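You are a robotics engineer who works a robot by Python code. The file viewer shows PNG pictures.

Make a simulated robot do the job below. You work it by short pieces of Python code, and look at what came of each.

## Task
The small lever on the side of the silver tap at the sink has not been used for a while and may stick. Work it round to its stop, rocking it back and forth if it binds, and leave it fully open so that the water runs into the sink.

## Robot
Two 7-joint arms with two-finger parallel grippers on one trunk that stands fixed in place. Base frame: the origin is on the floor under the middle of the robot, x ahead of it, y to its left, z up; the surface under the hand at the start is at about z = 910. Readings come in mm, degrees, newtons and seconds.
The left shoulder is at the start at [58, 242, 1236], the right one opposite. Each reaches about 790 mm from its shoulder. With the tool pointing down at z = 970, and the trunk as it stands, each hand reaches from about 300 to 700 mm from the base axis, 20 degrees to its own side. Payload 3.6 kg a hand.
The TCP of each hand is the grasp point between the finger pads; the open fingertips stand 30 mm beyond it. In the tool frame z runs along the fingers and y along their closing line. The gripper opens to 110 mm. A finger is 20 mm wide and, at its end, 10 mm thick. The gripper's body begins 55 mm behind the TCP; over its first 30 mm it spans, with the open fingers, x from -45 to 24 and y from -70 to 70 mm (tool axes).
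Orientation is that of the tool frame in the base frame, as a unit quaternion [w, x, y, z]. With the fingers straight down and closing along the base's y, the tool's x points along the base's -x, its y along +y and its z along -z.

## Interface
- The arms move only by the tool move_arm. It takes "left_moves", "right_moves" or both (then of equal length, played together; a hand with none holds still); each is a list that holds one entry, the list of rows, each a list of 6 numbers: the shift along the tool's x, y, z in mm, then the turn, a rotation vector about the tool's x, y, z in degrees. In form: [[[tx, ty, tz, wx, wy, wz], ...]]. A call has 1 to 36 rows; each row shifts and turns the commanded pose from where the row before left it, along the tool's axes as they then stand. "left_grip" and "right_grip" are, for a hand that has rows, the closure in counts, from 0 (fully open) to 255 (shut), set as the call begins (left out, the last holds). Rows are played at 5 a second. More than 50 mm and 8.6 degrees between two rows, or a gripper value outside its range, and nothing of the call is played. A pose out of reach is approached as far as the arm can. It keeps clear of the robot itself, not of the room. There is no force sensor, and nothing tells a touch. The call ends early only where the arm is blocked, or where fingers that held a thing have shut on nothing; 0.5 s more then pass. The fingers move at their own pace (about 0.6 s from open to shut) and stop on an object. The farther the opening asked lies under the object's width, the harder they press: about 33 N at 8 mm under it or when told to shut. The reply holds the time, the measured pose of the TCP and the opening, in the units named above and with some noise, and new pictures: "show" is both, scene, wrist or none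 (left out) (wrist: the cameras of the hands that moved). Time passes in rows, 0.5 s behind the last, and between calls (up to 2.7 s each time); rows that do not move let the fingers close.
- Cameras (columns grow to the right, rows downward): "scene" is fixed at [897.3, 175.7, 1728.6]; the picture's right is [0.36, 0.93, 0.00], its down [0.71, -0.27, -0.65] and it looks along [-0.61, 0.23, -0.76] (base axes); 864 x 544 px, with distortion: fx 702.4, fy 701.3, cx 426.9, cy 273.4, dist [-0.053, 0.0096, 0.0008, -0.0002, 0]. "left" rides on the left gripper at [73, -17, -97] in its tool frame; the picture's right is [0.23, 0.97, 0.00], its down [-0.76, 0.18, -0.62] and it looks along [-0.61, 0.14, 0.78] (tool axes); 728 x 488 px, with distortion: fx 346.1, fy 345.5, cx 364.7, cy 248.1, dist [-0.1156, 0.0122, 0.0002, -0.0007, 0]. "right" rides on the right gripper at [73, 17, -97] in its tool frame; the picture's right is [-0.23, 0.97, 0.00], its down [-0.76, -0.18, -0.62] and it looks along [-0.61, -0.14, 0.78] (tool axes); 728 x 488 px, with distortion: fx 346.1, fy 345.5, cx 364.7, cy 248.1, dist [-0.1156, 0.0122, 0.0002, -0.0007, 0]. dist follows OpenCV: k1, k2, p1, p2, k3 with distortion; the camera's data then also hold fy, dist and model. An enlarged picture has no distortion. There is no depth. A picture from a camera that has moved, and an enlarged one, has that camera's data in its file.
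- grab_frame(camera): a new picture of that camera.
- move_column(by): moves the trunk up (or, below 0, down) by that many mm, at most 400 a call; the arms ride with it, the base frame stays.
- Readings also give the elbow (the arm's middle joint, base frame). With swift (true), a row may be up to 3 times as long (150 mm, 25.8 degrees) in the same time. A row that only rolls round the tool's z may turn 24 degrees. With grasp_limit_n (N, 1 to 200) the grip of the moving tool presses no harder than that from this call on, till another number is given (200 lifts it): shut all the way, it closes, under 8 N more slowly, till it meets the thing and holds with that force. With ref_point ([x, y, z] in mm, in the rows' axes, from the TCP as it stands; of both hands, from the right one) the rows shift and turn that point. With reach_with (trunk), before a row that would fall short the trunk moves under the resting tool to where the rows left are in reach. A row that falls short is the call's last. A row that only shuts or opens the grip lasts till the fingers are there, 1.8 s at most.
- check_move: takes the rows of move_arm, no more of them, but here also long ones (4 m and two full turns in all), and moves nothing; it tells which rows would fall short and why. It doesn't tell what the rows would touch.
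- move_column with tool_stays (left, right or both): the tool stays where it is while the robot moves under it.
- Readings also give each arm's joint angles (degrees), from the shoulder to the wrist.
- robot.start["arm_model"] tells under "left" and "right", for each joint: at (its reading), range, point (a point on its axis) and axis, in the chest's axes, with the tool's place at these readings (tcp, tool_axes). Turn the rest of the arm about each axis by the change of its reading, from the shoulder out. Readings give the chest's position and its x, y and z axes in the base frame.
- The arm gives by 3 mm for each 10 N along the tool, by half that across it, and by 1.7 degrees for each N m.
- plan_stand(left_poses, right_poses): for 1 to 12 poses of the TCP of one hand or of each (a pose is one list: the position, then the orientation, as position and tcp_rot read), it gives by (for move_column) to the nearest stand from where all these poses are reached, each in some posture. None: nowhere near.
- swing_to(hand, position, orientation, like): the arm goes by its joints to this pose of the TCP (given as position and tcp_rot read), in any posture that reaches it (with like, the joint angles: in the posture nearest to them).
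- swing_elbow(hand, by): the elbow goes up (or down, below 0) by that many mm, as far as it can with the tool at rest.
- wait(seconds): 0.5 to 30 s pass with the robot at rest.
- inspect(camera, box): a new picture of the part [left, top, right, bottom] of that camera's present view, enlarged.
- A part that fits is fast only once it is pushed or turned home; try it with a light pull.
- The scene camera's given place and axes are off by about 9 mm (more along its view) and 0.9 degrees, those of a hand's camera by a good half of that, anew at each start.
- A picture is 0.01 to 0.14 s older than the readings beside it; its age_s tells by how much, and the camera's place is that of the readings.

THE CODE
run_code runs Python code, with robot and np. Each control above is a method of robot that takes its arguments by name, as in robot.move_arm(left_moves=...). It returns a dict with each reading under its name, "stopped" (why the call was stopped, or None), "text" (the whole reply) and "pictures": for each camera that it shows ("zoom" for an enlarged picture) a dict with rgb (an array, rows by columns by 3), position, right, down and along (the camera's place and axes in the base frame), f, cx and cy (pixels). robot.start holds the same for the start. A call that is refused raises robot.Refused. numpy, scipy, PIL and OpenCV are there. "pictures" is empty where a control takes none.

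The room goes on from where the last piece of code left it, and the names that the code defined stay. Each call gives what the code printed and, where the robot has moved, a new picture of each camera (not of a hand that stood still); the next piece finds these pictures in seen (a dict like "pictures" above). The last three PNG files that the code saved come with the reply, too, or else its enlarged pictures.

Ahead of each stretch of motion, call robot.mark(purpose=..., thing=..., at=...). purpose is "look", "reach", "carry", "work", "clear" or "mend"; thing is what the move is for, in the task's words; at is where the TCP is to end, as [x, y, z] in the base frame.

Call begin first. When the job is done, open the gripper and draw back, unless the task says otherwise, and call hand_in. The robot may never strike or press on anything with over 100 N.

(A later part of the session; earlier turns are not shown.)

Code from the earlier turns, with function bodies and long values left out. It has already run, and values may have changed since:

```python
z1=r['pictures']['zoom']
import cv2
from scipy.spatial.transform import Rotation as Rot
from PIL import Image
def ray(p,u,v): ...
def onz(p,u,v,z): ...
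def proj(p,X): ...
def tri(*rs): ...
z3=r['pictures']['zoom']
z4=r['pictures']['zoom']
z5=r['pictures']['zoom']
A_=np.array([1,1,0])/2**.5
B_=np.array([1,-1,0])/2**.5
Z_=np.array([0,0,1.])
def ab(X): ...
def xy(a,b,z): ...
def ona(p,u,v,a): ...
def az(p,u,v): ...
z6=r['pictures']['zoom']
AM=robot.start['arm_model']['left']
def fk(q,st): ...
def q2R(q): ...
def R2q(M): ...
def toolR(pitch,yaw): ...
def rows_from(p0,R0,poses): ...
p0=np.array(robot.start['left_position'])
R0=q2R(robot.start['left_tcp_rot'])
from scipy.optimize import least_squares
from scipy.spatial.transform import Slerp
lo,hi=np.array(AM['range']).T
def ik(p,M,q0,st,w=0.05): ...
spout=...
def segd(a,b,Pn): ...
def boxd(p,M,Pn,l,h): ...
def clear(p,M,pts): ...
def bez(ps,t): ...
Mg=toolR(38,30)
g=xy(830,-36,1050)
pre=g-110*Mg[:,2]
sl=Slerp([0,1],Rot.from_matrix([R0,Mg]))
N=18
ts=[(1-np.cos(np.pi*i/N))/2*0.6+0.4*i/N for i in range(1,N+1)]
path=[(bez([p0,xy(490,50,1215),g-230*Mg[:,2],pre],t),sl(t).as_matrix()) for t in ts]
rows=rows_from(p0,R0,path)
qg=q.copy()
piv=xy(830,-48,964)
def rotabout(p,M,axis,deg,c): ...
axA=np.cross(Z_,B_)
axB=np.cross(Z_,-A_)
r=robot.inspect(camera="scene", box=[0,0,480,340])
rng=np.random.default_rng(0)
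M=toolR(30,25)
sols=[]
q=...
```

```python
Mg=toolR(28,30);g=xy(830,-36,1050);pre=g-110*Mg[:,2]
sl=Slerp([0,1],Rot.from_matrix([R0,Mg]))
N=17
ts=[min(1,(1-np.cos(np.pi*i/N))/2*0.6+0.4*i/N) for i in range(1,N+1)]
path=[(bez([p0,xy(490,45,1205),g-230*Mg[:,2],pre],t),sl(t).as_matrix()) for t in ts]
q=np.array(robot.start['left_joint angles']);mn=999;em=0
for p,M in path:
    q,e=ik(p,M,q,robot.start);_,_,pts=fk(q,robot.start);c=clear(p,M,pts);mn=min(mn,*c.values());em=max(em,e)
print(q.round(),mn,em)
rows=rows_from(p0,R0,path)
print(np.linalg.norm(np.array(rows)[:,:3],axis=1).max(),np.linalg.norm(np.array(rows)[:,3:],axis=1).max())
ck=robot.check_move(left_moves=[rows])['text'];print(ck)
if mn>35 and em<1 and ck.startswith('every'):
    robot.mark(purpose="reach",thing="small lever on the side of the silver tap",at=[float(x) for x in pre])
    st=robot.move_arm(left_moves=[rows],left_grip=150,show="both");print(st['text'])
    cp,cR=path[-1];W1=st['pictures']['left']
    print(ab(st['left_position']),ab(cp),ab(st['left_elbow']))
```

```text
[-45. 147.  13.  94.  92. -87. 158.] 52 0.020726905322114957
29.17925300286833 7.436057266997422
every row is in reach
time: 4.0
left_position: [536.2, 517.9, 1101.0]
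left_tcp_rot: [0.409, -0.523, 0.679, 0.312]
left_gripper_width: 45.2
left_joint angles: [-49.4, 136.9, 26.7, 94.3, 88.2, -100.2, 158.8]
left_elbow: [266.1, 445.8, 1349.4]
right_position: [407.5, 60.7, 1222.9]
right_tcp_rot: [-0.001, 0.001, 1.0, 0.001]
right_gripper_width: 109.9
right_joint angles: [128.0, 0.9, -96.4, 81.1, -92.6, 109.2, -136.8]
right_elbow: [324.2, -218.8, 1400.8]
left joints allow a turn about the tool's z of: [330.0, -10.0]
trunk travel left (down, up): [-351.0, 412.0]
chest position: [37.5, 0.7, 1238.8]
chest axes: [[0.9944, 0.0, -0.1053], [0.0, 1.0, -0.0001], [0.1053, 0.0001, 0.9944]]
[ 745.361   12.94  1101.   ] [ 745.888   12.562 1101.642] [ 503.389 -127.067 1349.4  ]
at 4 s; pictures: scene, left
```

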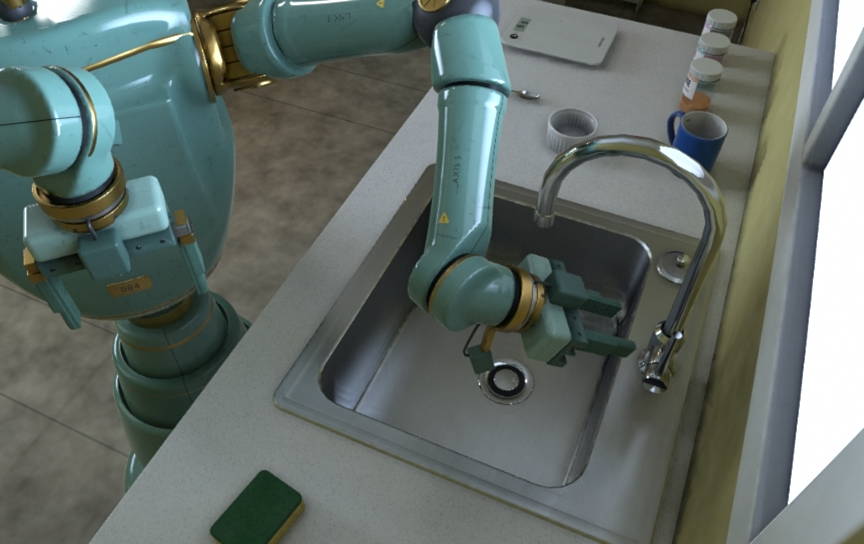

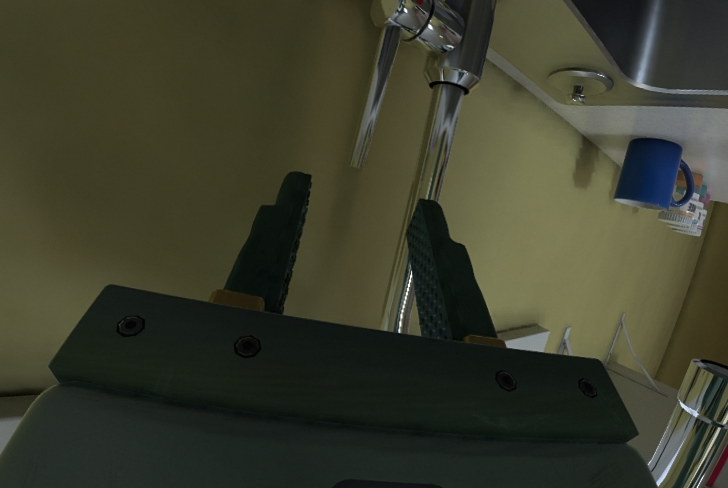

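```python
r=robot.inspect(camera="left", box=[270,0,540,200]); w1=r['pictures']['zoom']
r=robot.inspect(camera="left", box=[350,0,480,70]); w2=r['pictures']['zoom']
r=robot.inspect(camera="scene", box=[570,280,710,400]); s2=r['pictures']['zoom']
for z in (w1,w2,s2): print(z['f'],z['cx'],z['cy'],z['position'])
```

```text
736.8 264.8 588.2 [ 522.   397.9 1081.2]
1786.6 80.0 1415.5 [ 522.   397.9 1081.2]
3146.5 -529.9 -29.5 [ 897.3  175.7 1728.6]
at 4 s; pictures: 019_zoom.png, 020_zoom.png, 021_zoom.png
```

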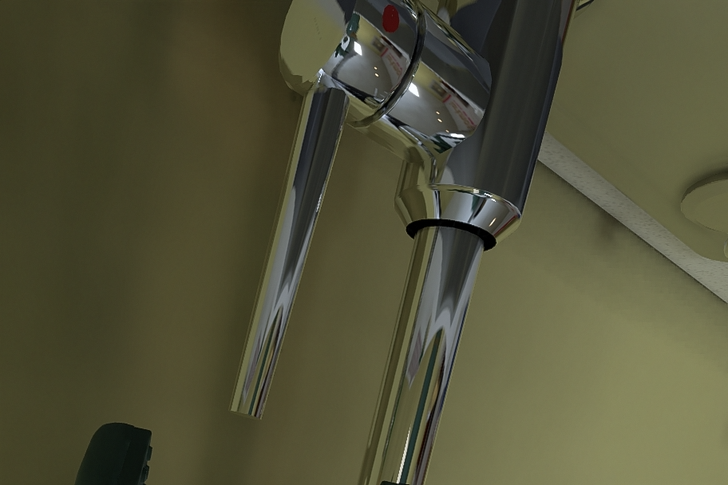

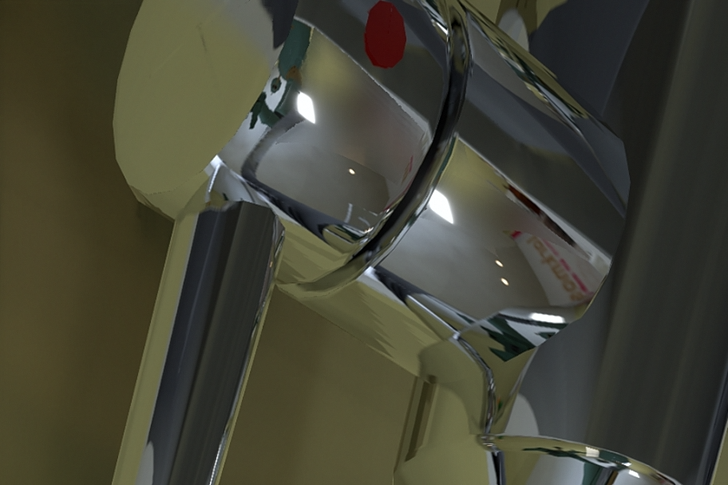

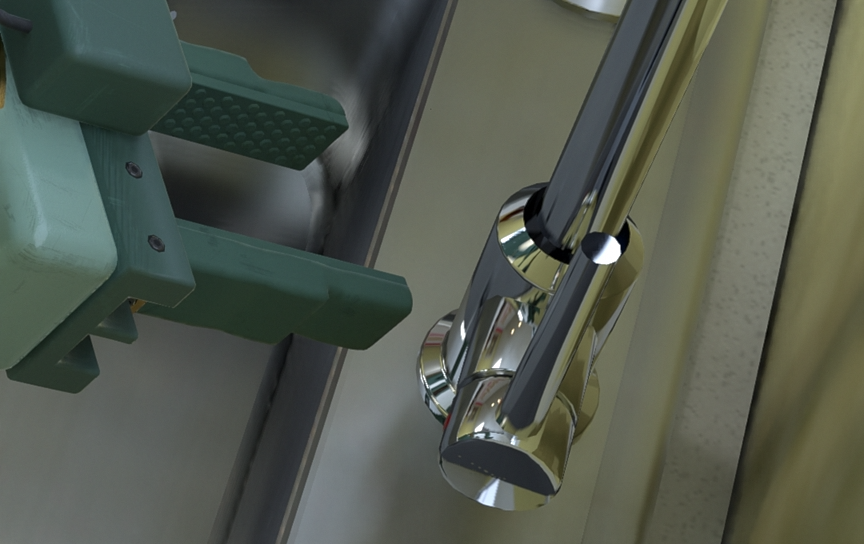

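```python
pm=np.array(st['left_position']);Rm=q2R(st['left_tcp_rot'])
r=robot.inspect(camera="left", box=[250,140,480,350]); w3=r['pictures']['zoom']
for x in(-10,10):
  for y in (-22.6,22.6):
    X=pm+Rm@np.array([x,y,30]);print(x,y,proj(s2,X),proj(w3,X))
for n,rs in dict(top=[ray(w1,246,414),ray(s2,601,248)],red=[ray(w2,385,34),ray(z5,262,169)],red2=[ray(w2,385,34),ray(z3,293,374)],base=[ray(w1,326,94),ray(z5,300,270)],base2=[ray(w1,326,94),ray(z3,402,368)],bodytop=[ray(w1,451,236),ray(z3,476,92)]).items():
    X,e=tri(*rs);print(n,ab(X),e)
r=robot.inspect(camera="left", box=[530,50,630,120]); w4=r['pictures']['zoom']
r=robot.inspect(camera="left", box=[650,335,728,440]); w5=r['pictures']['zoom']
```

```text
-10 -22.6 [[381.778 286.624]] [[234.426 166.976]]
-10 22.6 [[328.836 140.753]] [[460.521 210.987]]
10 -22.6 [[329.267 331.162]] [[249.109  72.823]]
10 22.6 [[279.061 185.961]] [[493.714 124.813]]
top [ 833.606  -37.701 1069.449] [0.5890793975950306, 0.5890793975948957]
red [806.098 -37.762 970.238] [1.2089157004439393, 1.208915700443817]
red2 [816.731 -45.893 964.362] [0.3657787819175636, 0.3657787819174633]
base [823.528 -35.83  983.994] [1.1904221250960307, 1.1904221250957638]
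base2 [835.21  -44.383 979.275] [1.022642189720189, 1.0226421897200797]
bodytop [ 833.717 -104.345  996.678] [0.5321826656077437, 0.5321826656078266]
at 4 s; pictures: 022_zoom.png, 023_zoom.png, 024_zoom.png
```

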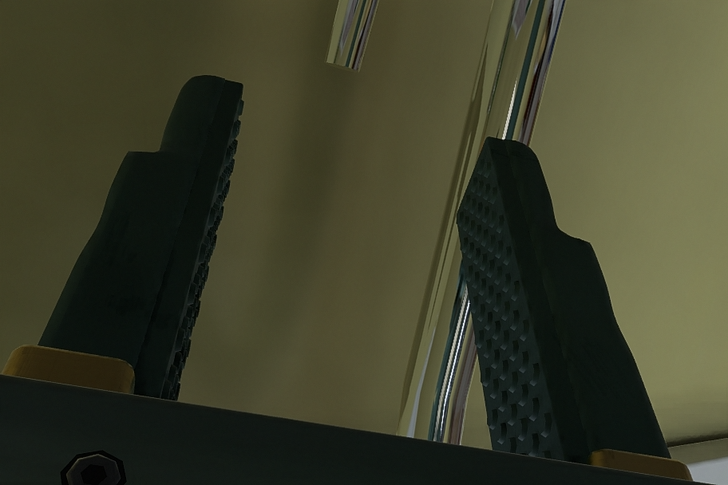

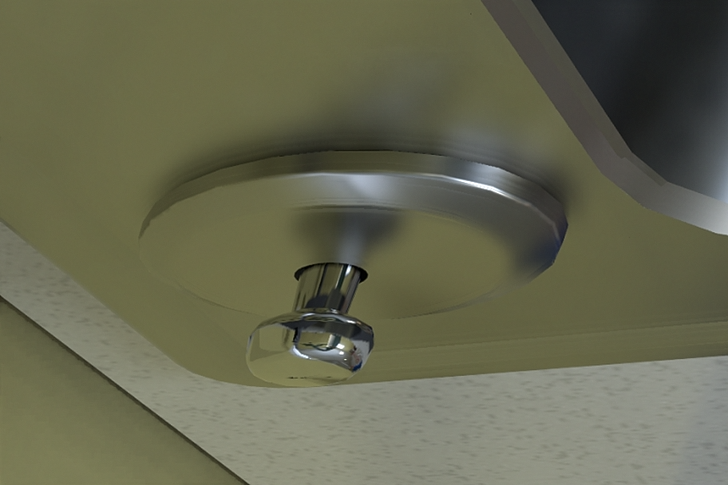

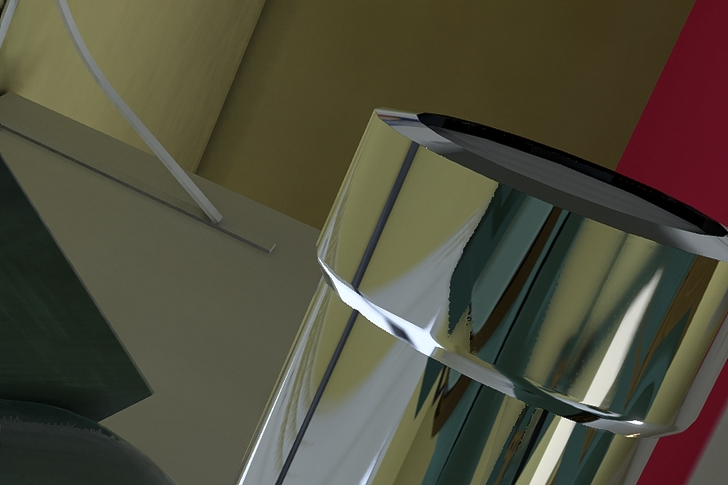

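```python
def corr(p,obs):
    ds=[]
    for (x,y),uv in obs:
        X=pm+Rm@np.array([x,y,30]);o,d=ray(p,*uv);v=X-o;ds.append(v-d*(v@d))
    print(np.array(ds));return np.mean(ds,0)
dS=corr(s2,[((-9,22.6),(348,127)),((9,22.6),(302,170)),((-9,-22.6),(404,277))])
dW=Rm.T@corr(w3,[((9,-22.6),(243,83)),((9,22.6),(488,138)),((-9,22.6),(457,214))])
def rS(p,u,v): o,d=ray(p,u,v);return o+dS,d
def rW(p,u,v,M): o,d=ray(p,u,v);return o+M@dW,d
for n,rs in dict(top=[rW(w1,246,414,Rm),rS(s2,601,248)],red=[rW(w2,385,34,Rm),rW(z5,262,169,R0)],red2=[rW(w2,385,34,Rm),rS(z3,293,374)],base=[rW(w1,326,94,Rm),rW(z5,300,270,R0)],base2=[rW(w1,326,96,Rm),rS(z3,404,364)],bodytop=[rW(w1,451,236,Rm),rS(z3,476,92)],spout=[rW(w5,560,172,Rm),rS(z4,268,214),rW(z5,410,130,R0)],btn=[rW(w4,308,357,Rm),rS(z4,527,280),rW(z6,454,97,R0)]).items():
    X,e=tri(*rs);print(n,ab(X),np.round(e,1))
qn=np.array(st['left_joint angles']);print(fk(qn,st)[0],pm)
for pit,yaw in((28,30),(28,35),(33,35)):
  M=toolR(pit,yaw);g=xy(828,-35,1052)
  for q2 in (147,137,130):
    hs=hi.copy();hi[1]=q2;ls=lo.copy();lo[1]=q2-.1
    q,e=ik(g,M,qn,st);hi=hs;lo=ls;pts=fk(q,st)[2];print(pit,yaw,q.round(),round(e,1),clear(g,M,pts))
```

```text
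[[ 0.348 -5.677 -3.661]
 [ 0.125 -5.402 -3.205]
 [-0.708 -5.819 -3.06 ]]
[[-0.715  0.216 -1.053]
 [-0.343 -0.011 -1.663]
 [-0.661  0.156 -1.562]]
top [ 828.911  -33.942 1067.674] [0.7 0.7]
red [806.651 -38.826 968.442] [1. 1.]
red2 [812.004 -41.047 965.326] [1.5 1.5]
base [824.176 -36.897 982.232] [1. 1.]
base2 [830.628 -40.458 979.994] [0.6 0.6]
bodytop [828.82  -98.678 997.006] [0.6 0.6]
spout [ 641.288  -96.774 1114.509] [2.3 0.7 1.8]
btn [ 821.791 -282.648  940.67 ] [1.3 1.7 2.2]
[ 534.411  518.004 1101.536] [ 536.2  517.9 1101. ]
28 30 [-57. 147.   5.  74.  85. -65. 147.] 0.1 {'body': 50, 'fing': -9, 'cam': 107, 'wrist': 137, 'fore': 90}
28 30 [-59. 137.  21.  74.  79. -77. 145.] 0.0 {'body': 50, 'fing': -9, 'cam': 107, 'wrist': 137, 'fore': 64}
28 30 [-65. 130.  36.  74.  73. -86. 143.] 0.1 {'body': 50, 'fing': -9, 'cam': 107, 'wrist': 136, 'fore': 46}
28 35 [-59. 147.   9.  70.  91. -71. 146.] 0.1 {'body': 54, 'fing': -5, 'cam': 111, 'wrist': 147, 'fore': 94}
28 35 [-63. 137.  27.  70.  83. -84. 146.] 0.0 {'body': 54, 'fing': -5, 'cam': 111, 'wrist': 147, 'fore': 65}
28 35 [-66. 130.  39.  73.  77. -91. 145.] 8.7 {'body': 54, 'fing': -5, 'cam': 111, 'wrist': 139, 'fore': 47}
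33 35 [-57. 147.   7.  69.  96. -66. 140.] 0.1 {'body': 48, 'fing': -5, 'cam': 110, 'wrist': 147, 'fore': 92}
33 35 [-61. 137.  26.  69.  87. -79. 140.] 0.1 {'body': 48, 'fing': -5, 'cam': 110, 'wrist': 147, 'fore': 64}
33 35 [-66. 130.  40.  71.  81. -88. 140.] 3.9 {'body': 48, 'fing': -5, 'cam': 110, 'wrist': 143, 'fore': 45}
at 4 s; pictures: none, as the robot has not moved
```

```python
g=xy(828.7,-35,1051)
piv=xy(828.7,-48,965)
def lever_pose(th,pit,yaw,c=None):
    c=piv if c is None else c
    Q=Rot.from_rotvec(axA*np.radians(th)).as_matrix()
    rod=Rot.from_rotvec(axA*np.radians(th+3.0)).apply(Z_)
    z=toolR(pit,yaw)[:,2];y=np.cross(rod,z);y/=np.linalg.norm(y)
    return c+Q@(g-c),np.stack([np.cross(y,z),y,z],1)
for (pa,ya,pb,yb) in ((28,24,28,14),(26,24,22,18),(24,22,18,16)):
    poses=[lever_pose(th,pa+(pb-pa)*th/45,ya+(yb-ya)*th/45) for th in (0,10,20,30,45,60)]
    print(pa,ya,pb,yb,robot.check_move(left_moves=[rows_from(cp,cR,poses)])['text'])
    q=qn.copy()
    for (p,M),th in zip(poses,(0,10,20,30,45,60)):
        q,e=ik(p,M,q,st);pts=fk(q,st)[2];print(th,q.round(),round(e,1),'rel yaw',round(np.degrees(np.arcsin(-M[:,1]@A_))),clear(p,M,pts))
```

```text
28 24 28 14 every row is in reach
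0 [-59. 132.  24.  79.  70. -76. 140.] 0.0 rel yaw 22 {'body': 42, 'fing': -11, 'cam': 101, 'wrist': 122, 'fore': 49}
10 [-59. 134.  23.  78.  69. -73. 128.] 0.0 rel yaw 15 {'body': 39, 'fing': -10, 'cam': 106, 'wrist': 130, 'fore': 56}
20 [-60. 136.  22.  77.  68. -71. 117.] 0.0 rel yaw 6 {'body': 49, 'fing': 7, 'cam': 103, 'wrist': 138, 'fore': 64}
30 [-61. 138.  21.  77.  67. -68. 106.] 0.0 rel yaw -2 {'body': 60, 'fing': 26, 'cam': 97, 'wrist': 144, 'fore': 71}
45 [-63. 141.  19.  75.  65. -63.  90.] 0.0 rel yaw -14 {'body': 63, 'fing': 55, 'cam': 87, 'wrist': 151, 'fore': 79}
60 [-66. 144.  16.  74.  61. -58.  78.] 0.0 rel yaw -22 {'body': 73, 'fing': 82, 'cam': 87, 'wrist': 154, 'fore': 85}
26 24 22 18 left hand would fall short: row 6 (row 6: joint 1, 2 at its end (1 is at the shoulder); short by 16.0 mm and 11.0 degrees; another posture of the arm reaches the last pose; with reach_with the robot looks for a place from which the rows are in reach)
0 [-59. 133.  24.  79.  68. -77. 142.] 0.0 rel yaw 23 {'body': 44, 'fing': -11, 'cam': 102, 'wrist': 122, 'fore': 50}
10 [-60. 135.  23.  78.  68. -76. 133.] 0.0 rel yaw 16 {'body': 45, 'fing': -9, 'cam': 107, 'wrist': 133, 'fore': 60}
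20 [-62. 138.  22.  77.  68. -74. 123.] 0.0 rel yaw 10 {'body': 55, 'fing': 5, 'cam': 112, 'wrist': 142, 'fore': 70}
30 [-63. 141.  20.  75.  67. -73. 114.] 0.0 rel yaw 3 {'body': 68, 'fing': 23, 'cam': 112, 'wrist': 152, 'fore': 79}
45 [-66. 146.  15.  73.  67. -69. 101.] 0.0 rel yaw -6 {'body': 74, 'fing': 51, 'cam': 106, 'wrist': 164, 'fore': 97}
60 [-66. 147.  13.  75.  63. -67.  90.] 15.3 rel yaw -12 {'body': 84, 'fing': 78, 'cam': 104, 'wrist': 161, 'fore': 100}
24 22 18 16 left hand would fall short: row 6 (row 6: joint 1, 2 at its end (1 is at the shoulder); short by 22.0 mm and 15.0 degrees; another posture of the arm reaches the last pose; with reach_with the robot looks for a place from which the rows are in reach)
0 [-59. 132.  22.  80.  65. -77. 144.] 0.0 rel yaw 21 {'body': 45, 'fing': -11, 'cam': 100, 'wrist': 117, 'fore': 49}
10 [-60. 135.  21.  80.  64. -76. 136.] 0.0 rel yaw 15 {'body': 46, 'fing': -8, 'cam': 106, 'wrist': 128, 'fore': 59}
20 [-62. 138.  20.  78.  64. -75. 128.] 0.0 rel yaw 9 {'body': 56, 'fing': 6, 'cam': 111, 'wrist': 138, 'fore': 70}
30 [-64. 141.  18.  77.  63. -74. 120.] 0.0 rel yaw 4 {'body': 69, 'fing': 24, 'cam': 114, 'wrist': 147, 'fore': 80}
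45 [-66. 147.  13.  75.  63. -71. 109.] 2.4 rel yaw -3 {'body': 75, 'fing': 51, 'cam': 112, 'wrist': 159, 'fore': 98}
60 [-66. 147.  12.  78.  58. -71.  98.] 20.4 rel yaw -9 {'body': 85, 'fing': 77, 'cam': 103, 'wrist': 156, 'fore': 98}
at 4 s; pictures: scene
```

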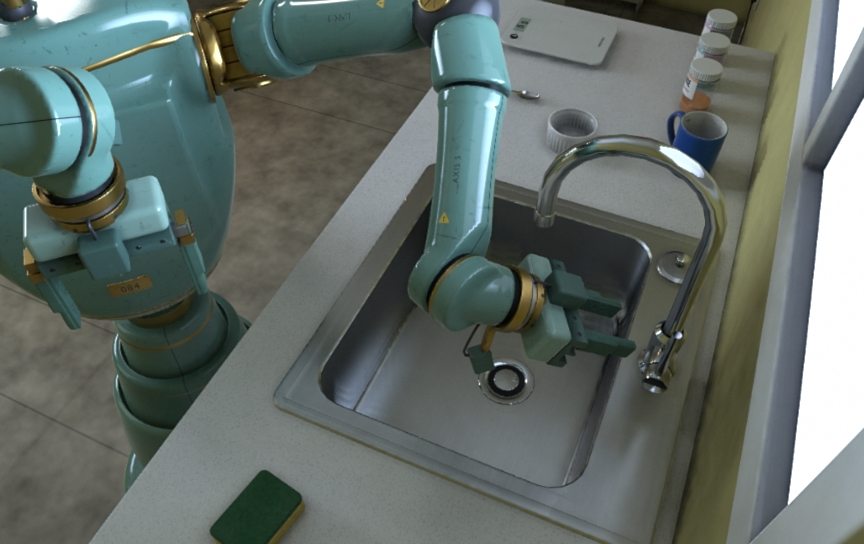

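```python
def go(poses,show="both",**kw):
    global cp,cR,st
    rows=rows_from(cp,cR,poses)
    st=robot.move_arm(left_moves=[rows],show=show,**kw)
    cp,cR=poses[-1]
    report()
    return st
def report():
    p=np.array(st['left_position']);M=q2R(st['left_tcp_rot'])
    pts=fk(np.array(st['left_joint angles']),st)[2]
    print('t',st['time'],'stopped',st['stopped'],'pos',ab(p),'err',ab(p-cp),'rot err',ab(np.degrees(Rot.from_matrix(M@cR.T).as_rotvec())),'w',st['left_gripper_width'])
    print('  q',st['left_joint angles'],clear(p,M,pts),st['chest position'])
    if st['stopped']: print(st['text'])
def interp(pa,Ra,pb,Rb,n):
    s=Slerp([0,1],Rot.from_matrix([Ra,Rb]))
    ts=[min(1,(1-np.cos(np.pi*i/n))/2*0.6+0.4*i/n) for i in range(1,n+1)]
    return [(pa+(pb-pa)*t,s(t).as_matrix()) for t in ts]
def LP(th,c=None): return lever_pose(th,27,27-12*th/45,c)
gp,gM=LP(0)
robot.mark(purpose="reach",thing="small lever on the side of the silver tap",at=[float(x) for x in gp])
go(interp(cp,cR,gp-26*gM[:,2],gM,6))
W2=st['pictures']['left'];M2=q2R(st['left_tcp_rot']);p2=np.array(st['left_position'])
r=robot.inspect(camera="left", box=[240,0,520,260]); w6=r['pictures']['zoom']
print(proj(w6,xy(828.9,-33.9,1067.7)-M2@dW))
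```

```text
t 6.0 stopped None pos [ 807.092  -25.314 1061.1  ] err [-0.967 -0.832 -1.704] rot err [-0.054  0.099  0.038] w 45.2
  q [-57.1, 132.7, 25.8, 82.7, 74.1, -84.8, 145.4] {'body': 53, 'fing': 9, 'cam': 109, 'wrist': 129, 'fore': 65} [37.6, 0.8, 1238.8]
[[313.665 469.887]]
at 6 s; pictures: scene, left, 030_zoom.png
```

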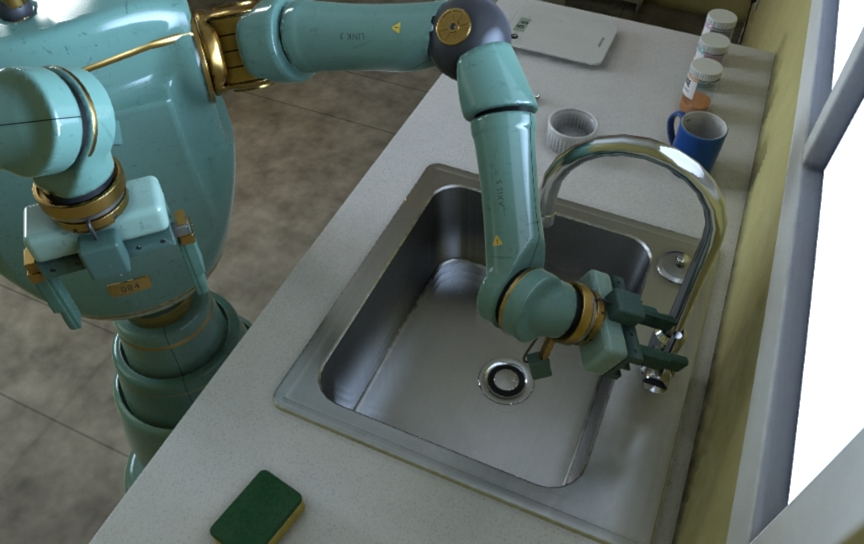

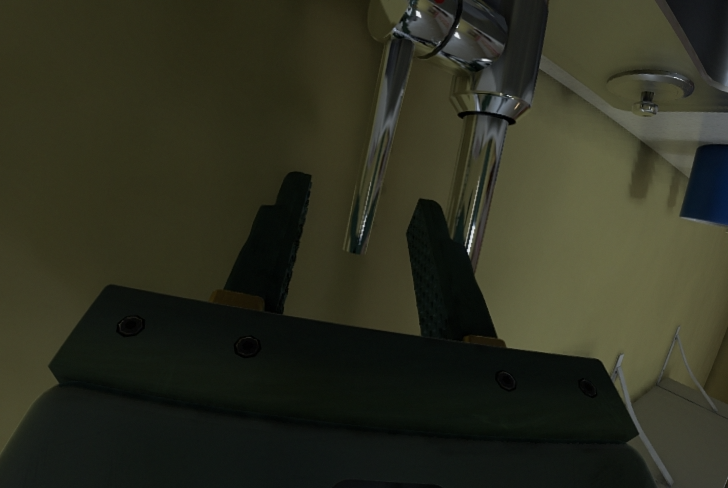

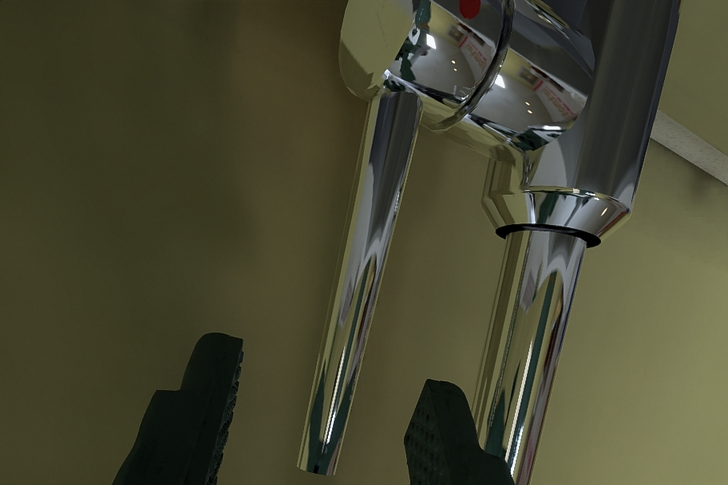

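```python
OFF=xy(1.0,0.7,1.8)
go(interp(cp,cR,gp+OFF,gM,3),show="none")
go([(cp,cR)],left_grip=255)
r=robot.inspect(camera="left", box=[240,0,560,340]); w7=r['pictures']['zoom']
r=robot.inspect(camera="scene", box=[600,290,730,420]); s7=r['pictures']['zoom']
pG=np.array(st['left_position']);MG=q2R(st['left_tcp_rot'])
```

```text
t 6.8 stopped None pos [ 829.083  -33.305 1051.8  ] err [-0.617  0.995 -1.   ] rot err [-0.054  0.099  0.038] w 45.2
  q [-60.1, 132.8, 26.2, 77.0, 72.4, -79.8, 141.6] {'body': 46, 'fing': -11, 'cam': 105, 'wrist': 130, 'fore': 53} [37.7, 0.9, 1238.8]
t 7.6 stopped None pos [ 828.446  -35.921 1050.3  ] err [-1.254 -1.621 -2.5  ] rot err [ 0.337 -0.091  0.118] w 11.3
  q [-60.2, 132.9, 26.1, 76.8, 72.5, -79.8, 141.4] {'body': 46, 'fing': -11, 'cam': 104, 'wrist': 129, 'fore': 53} [37.1, 0.8, 1238.8]
at 8 s; pictures: scene, left, 034_zoom.png, 035_zoom.png
```

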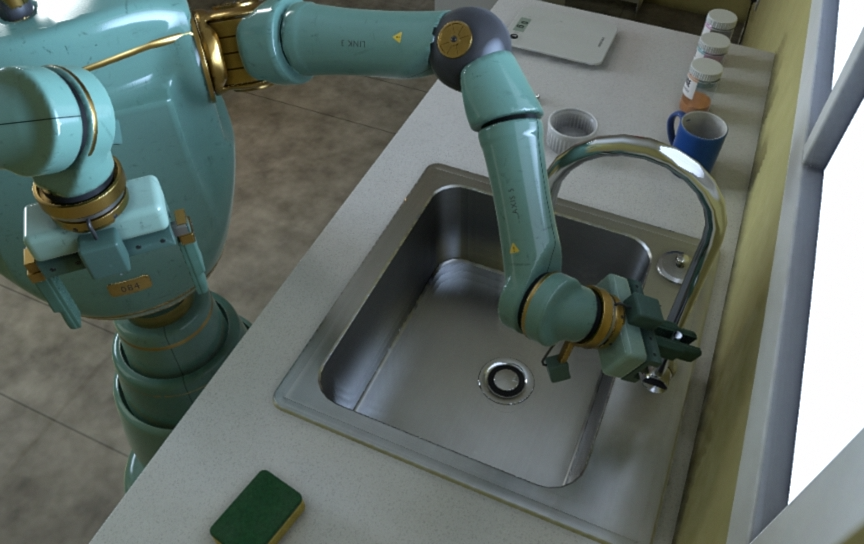

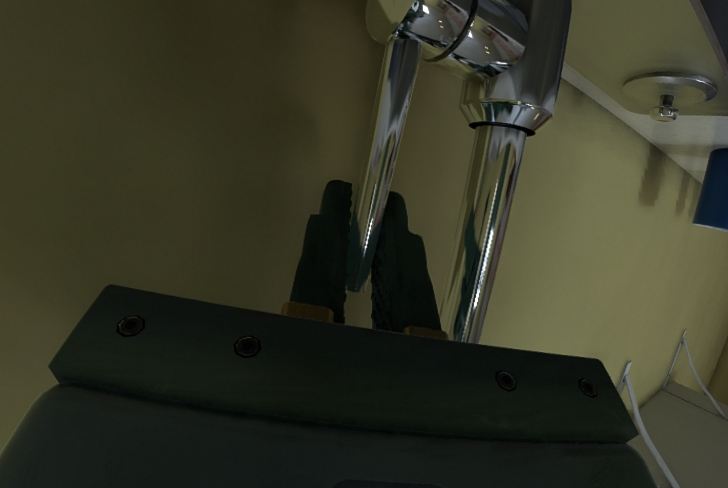

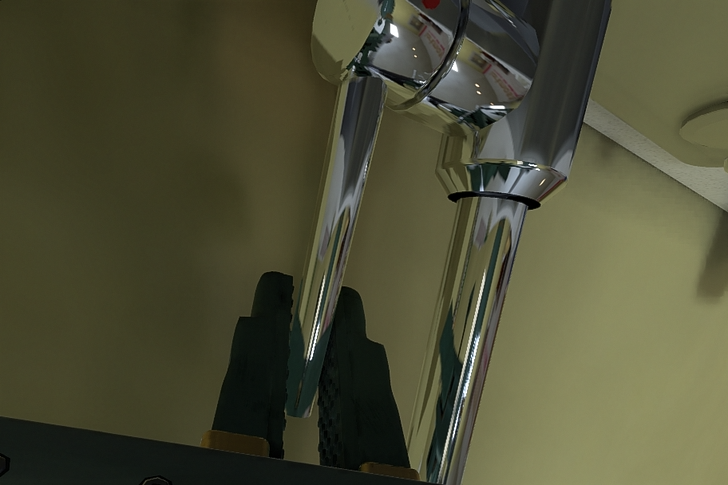

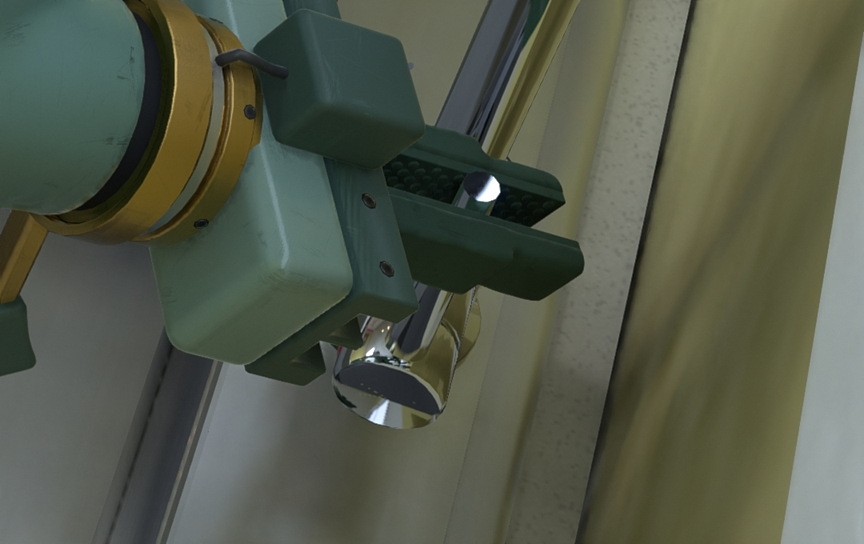

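```python
top0=xy(828.9,-33.9,1067.7)
def look(box=[600,290,730,420]):
    z=robot.inspect(camera="scene", box=box)['pictures']['zoom'];return z
def pred(z,ths):
    for th in ths:
        X=piv+Rot.from_rotvec(axA*np.radians(th)).apply(top0-piv);print(th,proj(z,X-dS)[0].round(1),end=' | ')
    print()
def ang():
    v=ab(np.array(st['left_position'])-piv);v0=ab(pG-piv)
    return round(np.degrees(np.arctan2(v[1],v[2])-np.arctan2(v0[1],v0[2])),1),round(np.hypot(v[1],v[2]),1)
def turn(ths,**kw):
    ps=[LP(t) for t in ths];go([(p+OFF,M) for p,M in ps],**kw);print('  cmd',ths[-1],'meas',ang())
robot.mark(purpose="work",thing="small lever on the side of the silver tap",at=[float(x) for x in LP(30)[0]])
turn([1.2,2.5])
z=look();pred(z,[0,1,2,3])
```

```text
t 8.4 stopped None pos [ 828.517  -35.709 1050.3  ] err [-1.183 -5.148 -1.851] rot err [-1.161  0.468  0.416] w 11.4
  q [-60.0, 132.6, 25.9, 77.2, 71.5, -78.7, 139.9] {'body': 44, 'fing': -11, 'cam': 102, 'wrist': 127, 'fore': 51} [36.7, 1.2, 1237.6]
  cmd 2.5 meas (np.float64(0.1), np.float64(86.2))
0 [482.1 184.3] | 1 [480.6 189.7] | 2 [479.1 195.1] | 3 [477.5 200.6] |
at 8 s; pictures: scene, 038_zoom.png
```

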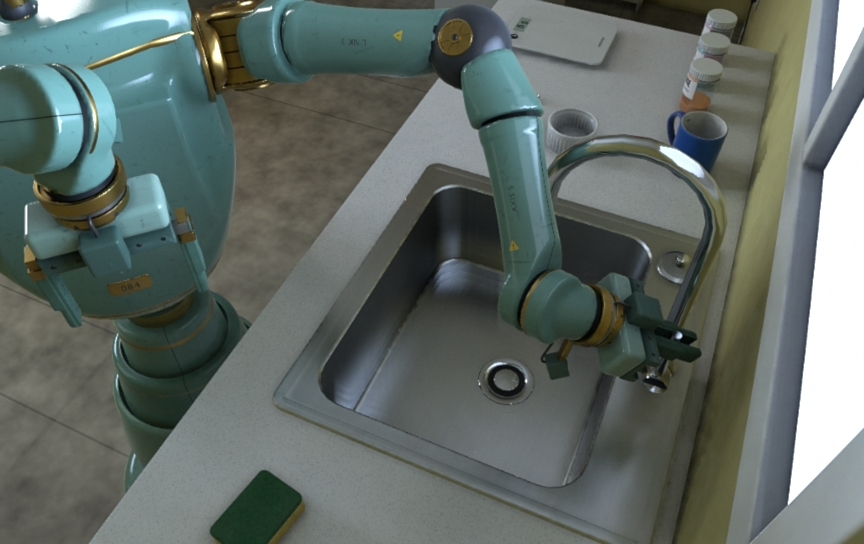

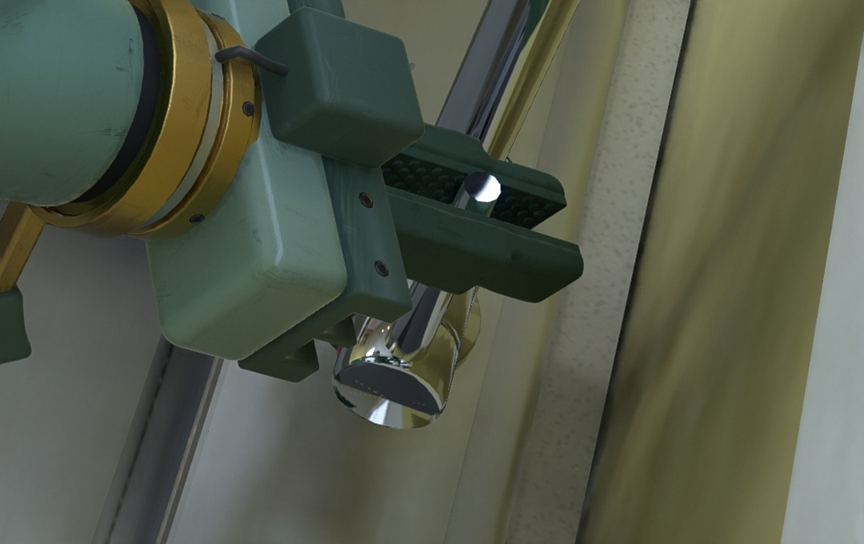

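```python
def topc(z,near,rad=30):
    im=z['rgb'].astype(np.float32).mean(2);T=z1['rgb'].astype(np.float32).mean(2)[170:205,464:503]
    x,y=int(near[0]),int(near[1]);sub=im[y-17-rad:y+18+rad,x-19-rad:x+20+rad]
    m=cv2.matchTemplate(sub,T,cv2.TM_CCOEFF_NORMED);j,i=np.unravel_index(m.argmax(),m.shape)
    def s(a,b,c): return 0.5*(a-c)/(a-2*b+c)
    try: dx=s(*m[j,i-1:i+2]);dy=s(*m[j-1:j+2,i])
    except Exception: dx=dy=0
    return round(float(x-rad+i+dx),2),round(float(y-rad+j+dy),2),round(float(m.max()),2)
print(topc(s7,(483,187)),topc(z,(483,187)))
g=xy(828.5,-35.8,1050.6)
def BP(th):
    Q=Rot.from_rotvec(axB*np.radians(th)).as_matrix()
    rod=Q@Rot.from_rotvec(axA*np.radians(3.0)).apply(Z_)
    zz=toolR(27,27)[:,2];y=np.cross(rod,zz);y/=np.linalg.norm(y)
    return piv+Q@(g-piv),np.stack([np.cross(y,zz),y,zz],1)
robot.mark(purpose="work",thing="small lever on the side of the silver tap",at=[float(x) for x in BP(4.5)[0]])
go([(BP(t)[0]+OFF,BP(t)[1]) for t in (1,3,4.5)])
z=look();print(topc(z,(475,185)))
```

```text
(482.8, 187.01, 0.96) (482.97, 186.93, 0.98)
t 9.2 stopped None pos [ 824.062  -35.497 1052.2  ] err [ 1.278 -0.397  0.08 ] rot err [ 1.247  0.113 -0.336] w 11.5
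  q [-59.6, 132.5, 25.7, 78.7, 71.9, -81.3, 144.8] {'body': 51, 'fing': -8, 'cam': 107, 'wrist': 128, 'fore': 54} [39.0, 0.1, 1238.0]
(445.0, 178.0, 0.61)
at 9 s; pictures: scene, left, 041_zoom.png
```

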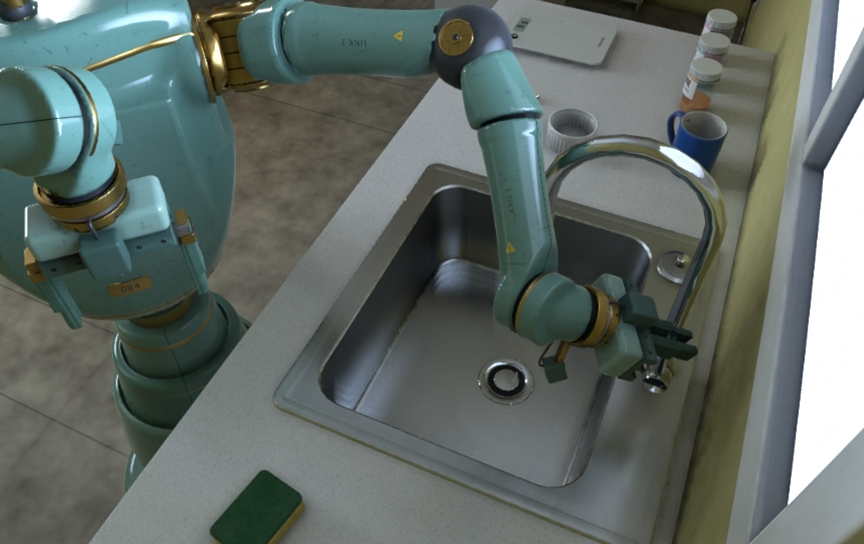

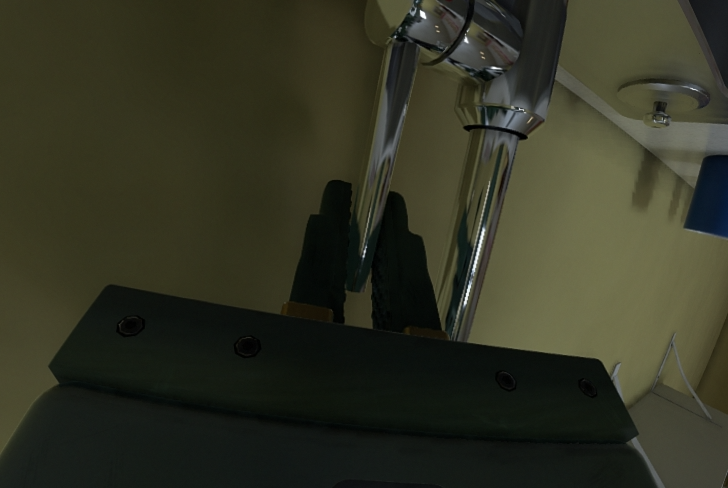

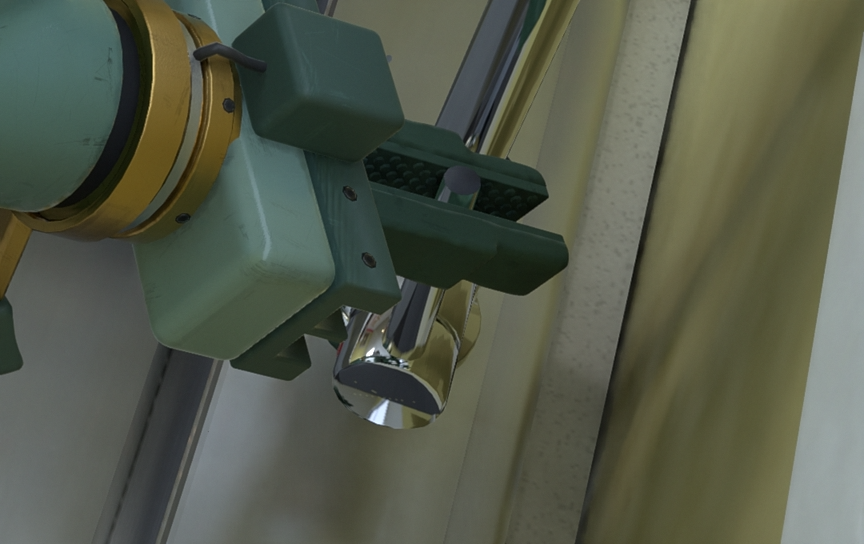

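```python
pm2=np.array(st['left_position']);Rm2=q2R(st['left_tcp_rot'])
zz=robot.inspect(camera="scene", box=[470,200,730,420])['pictures']['zoom']
im=zz['rgb'].copy()
boxes=[([-14,-70,-75],[24,70,-55]),([-45,-18,-88],[0,18,-55]),([-24,-62,-104],[24,62,-72]),([62,-36,-128],[102,2,-88]),([-10,-24,-55],[10,24,30])]
import itertools
for l,h in boxes:
    cs=np.array(list(itertools.product(*zip(l,h))),float);uv=proj(zz,pm2+cs@Rm2.T-dS)
    for i in range(8):
        for j in range(i):
            if (cs[i]!=cs[j]).sum()==1: cv2.line(im,tuple(map(int,uv[i])),tuple(map(int,uv[j])),(255,0,0),1)
pts=fk(np.array(st['left_joint angles']),st)[2]
for X in [pts[5],pts[6],(pts[4]+3*pts[5])/4]:
    uv=proj(zz,X-dS)[0];d=(X-zz['position'])@zz['along'];cv2.circle(im,tuple(map(int,uv)),int(36*zz['f']/d),(255,255,0),1)
Image.fromarray(im).save('ov.png')
stream=np.array([xy(641,-97,z) for z in np.linspace(760,1110,50)])
def clr(p,M,pts):
    out=[]
    for Pn,r in ((spout,11),(stream,7)):
        out.append(min([boxd(p,M,Pn,l,h) for l,h in boxes]+[segd(pts[5],p-105*M[:,2],Pn)-38,segd(pts[4],pts[5],Pn)-35])-r)
    return out
def Bpose(th,phi,beta,flip=1):
    Q=Rot.from_rotvec(axB*np.radians(th)).as_matrix()
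    rod=Q@Rot.from_rotvec(axA*np.radians(3.0)).apply(Z_)
    f,b=np.radians([phi,beta]);zz=-xy(-np.sin(f)*np.cos(b),np.sin(b),np.cos(f)*np.cos(b))
    y=flip*np.cross(rod,zz);y/=np.linalg.norm(y)
    return piv+Q@(g-piv),np.stack([np.cross(y,zz),y,zz],1)
qn=np.array(st['left_joint angles'])
for th in (15,30,45,60,90):
    print('th',th)
    for phi in (60,75,90,105):
        s=''
        for beta in (3,10,17,24,32):
            p,M=Bpose(th+.01,phi,beta);q,e=ik(p,M,qn,st);c=clr(p,M,fk(q,st)[2])
            s+=f' | b{beta} q7={q[6]:.0f} e={e:.0f} c={c[0]:.0f},{c[1]:.0f}'
        print(' phi',phi,s)
```

```text
th 15
 phi 60  | b3 q7=129 e=0 c=-11,30 | b10 q7=138 e=0 c=-1,44 | b17 q7=147 e=0 c=10,54 | b24 q7=155 e=0 c=17,65 | b32 q7=162 e=0 c=17,74
 phi 75  | b3 q7=152 e=0 c=1,13 | b10 q7=157 e=0 c=8,28 | b17 q7=162 e=0 c=15,43 | b24 q7=167 e=0 c=16,59 | b32 q7=172 e=0 c=16,70
 phi 90  | b3 q7=172 e=0 c=7,10 | b10 q7=172 e=2 c=12,19 | b17 q7=172 e=13 c=15,31 | b24 q7=172 e=24 c=17,46 | b32 q7=172 e=36 c=17,69
 phi 105  | b3 q7=172 e=39 c=2,4 | b10 q7=172 e=47 c=6,9 | b17 q7=172 e=56 c=9,18 | b24 q7=172 e=65 c=12,32 | b32 q7=172 e=75 c=17,60
th 30
 phi 60  | b3 q7=133 e=0 c=2,25 | b10 q7=147 e=0 c=8,31 | b17 q7=161 e=0 c=16,42 | b24 q7=172 e=0 c=24,48 | b32 q7=172 e=24 c=17,58
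 phi 75  | b3 q7=155 e=0 c=15,22 | b10 q7=163 e=0 c=19,28 | b17 q7=172 e=0 c=22,37 | b24 q7=172 e=13 c=18,44 | b32 q7=172 e=40 c=19,54
 phi 90  | b3 q7=172 e=0 c=18,21 | b10 q7=172 e=13 c=20,25 | b17 q7=172 e=29 c=18,30 | b24 q7=172 e=47 c=15,37 | b32 q7=172 e=68 c=16,52
 phi 105  | b3 q7=172 e=44 c=16,15 | b10 q7=172 e=56 c=15,18 | b17 q7=172 e=70 c=14,20 | b24 q7=172 e=84 c=12,25 | b32 q7=172 e=101 c=10,39
th 45
 phi 60  | b3 q7=138 e=0 c=14,16 | b10 q7=163 e=0 c=17,22 | b17 q7=172 e=19 c=10,28 | b24 q7=172 e=60 c=-4,43 | b32 q7=172 e=91 c=44,56
 phi 75  | b3 q7=159 e=0 c=26,11 | b10 q7=172 e=0 c=28,17 | b17 q7=172 e=22 c=22,24 | b24 q7=172 e=55 c=11,35 | b32 q7=172 e=91 c=2,46
 phi 90  | b3 q7=172 e=9 c=29,13 | b10 q7=172 e=29 c=28,14 | b17 q7=172 e=52 c=23,23 | b24 q7=172 e=77 c=16,31 | b32 q7=172 e=106 c=7,37
 phi 105  | b3 q7=172 e=54 c=29,11 | b10 q7=172 e=70 c=26,14 | b17 q7=172 e=88 c=22,24 | b24 q7=172 e=108 c=17,24 | b32 q7=172 e=132 c=9,26
th 60
 phi 60  | b3 q7=95 e=38 c=29,3 | b10 q7=172 e=127 c=-39,0 | b17 q7=172 e=146 c=-35,18 | b24 q7=172 e=164 c=-36,46 | b32 q7=172 e=159 c=33,61
 phi 75  | b3 q7=164 e=0 c=35,-0 | b10 q7=172 e=28 c=30,7 | b17 q7=172 e=78 c=14,22 | b24 q7=172 e=120 c=-3,25 | b32 q7=172 e=158 c=-21,36
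 phi 90  | b3 q7=172 e=22 c=38,1 | b10 q7=172 e=50 c=34,8 | b17 q7=172 e=83 c=27,18 | b24 q7=172 e=116 c=17,26 | b32 q7=172 e=153 c=3,25
 phi 105  | b3 q7=172 e=66 c=40,-1 | b10 q7=172 e=87 c=36,9 | b17 q7=172 e=111 c=30,19 | b24 q7=172 e=136 c=23,27 | b32 q7=172 e=167 c=13,21
th 90
 phi 60  | b3 q7=108 e=30 c=33,-2 | b10 q7=91 e=45 c=49,7 | b17 q7=75 e=60 c=53,19 | b24 q7=59 e=75 c=55,33 | b32 q7=43 e=91 c=54,48
 phi 75  | b3 q7=126 e=0 c=24,-3 | b10 q7=93 e=15 c=42,5 | b17 q7=68 e=34 c=45,22 | b24 q7=50 e=52 c=46,39 | b32 q7=35 e=72 c=46,51
 phi 90  | b3 q7=66 e=0 c=42,-3 | b10 q7=172 e=1 c=65,26 | b17 q7=172 e=1 c=64,36 | b24 q7=172 e=6 c=65,45 | b32 q7=172 e=22 c=66,54
 phi 105  | b3 q7=172 e=97 c=52,-3 | b10 q7=172 e=144 c=52,6 | b17 q7=172 e=192 c=34,17 | b24 q7=172 e=7 c=60,39 | b32 q7=172 e=29 c=61,51
at 12 s; pictures: ov.png
```

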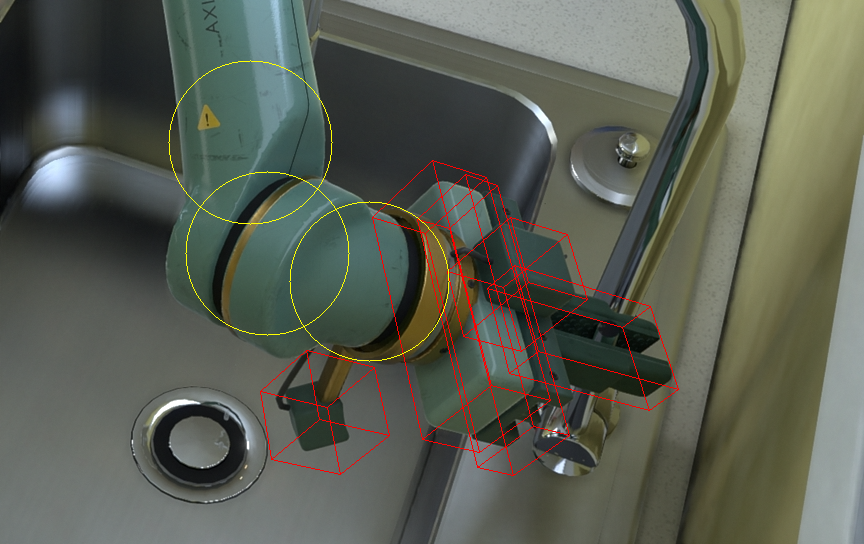

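```python
def TP(th):
    phi=np.interp(th,[0,5,15,30,45,60],[60.2,60.2,63,67,71,74]);beta=np.interp(th,[0,5,15,30,45,60],[23.9,23.9,21,14,7,3])
    return Bpose(th,phi,beta)
def angB():
    v=ab(np.array(st['left_position'])-piv);return float(np.degrees(np.arctan2(-v[0],v[2]))),float(np.hypot(v[0],v[2]))
cur=4.5;log=[]
def turnB(ths,show="none",**kw):
    global cur
    go([(TP(t)[0]+OFF,TP(t)[1]) for t in ths],show=show,**kw);cur=ths[-1]
    a,r=angB();p=np.array(st['left_position']);M=q2R(st['left_tcp_rot']);c=clr(p,M,fk(np.array(st['left_joint angles']),st)[2])
    log.append((cur,a,ab(p)));print(f'  cmd {cur:.1f} meas {a:.1f} r {r:.1f} clr',np.round(c));return a,c[0]
robot.mark(purpose="work",thing="small lever on the side of the silver tap",at=[float(x) for x in TP(28.5)[0]])
while cur<28:
    a,c=turnB([cur+3,cur+6])
    if cur-a>3 or st['stopped'] or c<8: break
z=look()
r=robot.inspect(camera="left", box=[240,0,560,340])
```

```text
t 12.9 stopped None pos [ 814.446  -35.497 1051.   ] err [ 0.542 -0.397  0.07 ] rot err [ 1.268  0.097 -0.351] w 11.4
  q [-58.4, 131.3, 25.0, 82.6, 69.0, -82.5, 149.7] {'body': 45, 'fing': -2, 'cam': 104, 'wrist': 120, 'fore': 54} [38.5, -0.4, 1238.3]
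  cmd 10.5 meas 9.4 r 87.2 clr [16. 66.]
t 13.7 stopped None pos [ 806.385  -34.224 1048.7  ] err [ 1.188  0.876 -0.118] rot err [1.163 0.033 0.133] w 11.4
  q [-57.3, 129.8, 24.2, 86.8, 65.4, -83.8, 154.8] {'body': 38, 'fing': 5, 'cam': 100, 'wrist': 111, 'fore': 54} [38.6, -0.5, 1238.3]
  cmd 16.5 meas 14.9 r 86.6 clr [19. 59.]
t 14.4 stopped None pos [ 797.899  -35.214 1045.3  ] err [ 1.142 -0.114 -0.508] rot err [1.262 0.154 0.291] w 11.4
  q [-56.3, 128.0, 23.4, 90.8, 61.0, -84.5, 158.1] {'body': 26, 'fing': 10, 'cam': 93, 'wrist': 102, 'fore': 54} [38.4, -0.5, 1238.3]
  cmd 22.5 meas 21.0 r 86.0 clr [19. 48.]
t 15.1 stopped None pos [ 789.555  -35.355 1042.4  ] err [ 0.876 -0.255  0.469] rot err [1.362 0.054 0.404] w 11.5
  q [-55.5, 126.3, 22.4, 94.2, 56.5, -84.9, 160.5] {'body': 16, 'fing': 15, 'cam': 88, 'wrist': 94, 'fore': 54} [38.6, -0.6, 1238.3]
  cmd 28.5 meas 26.8 r 86.7 clr [19. 39.]
at 15 s; pictures: scene, left, 048_zoom.png, 049_zoom.png
```

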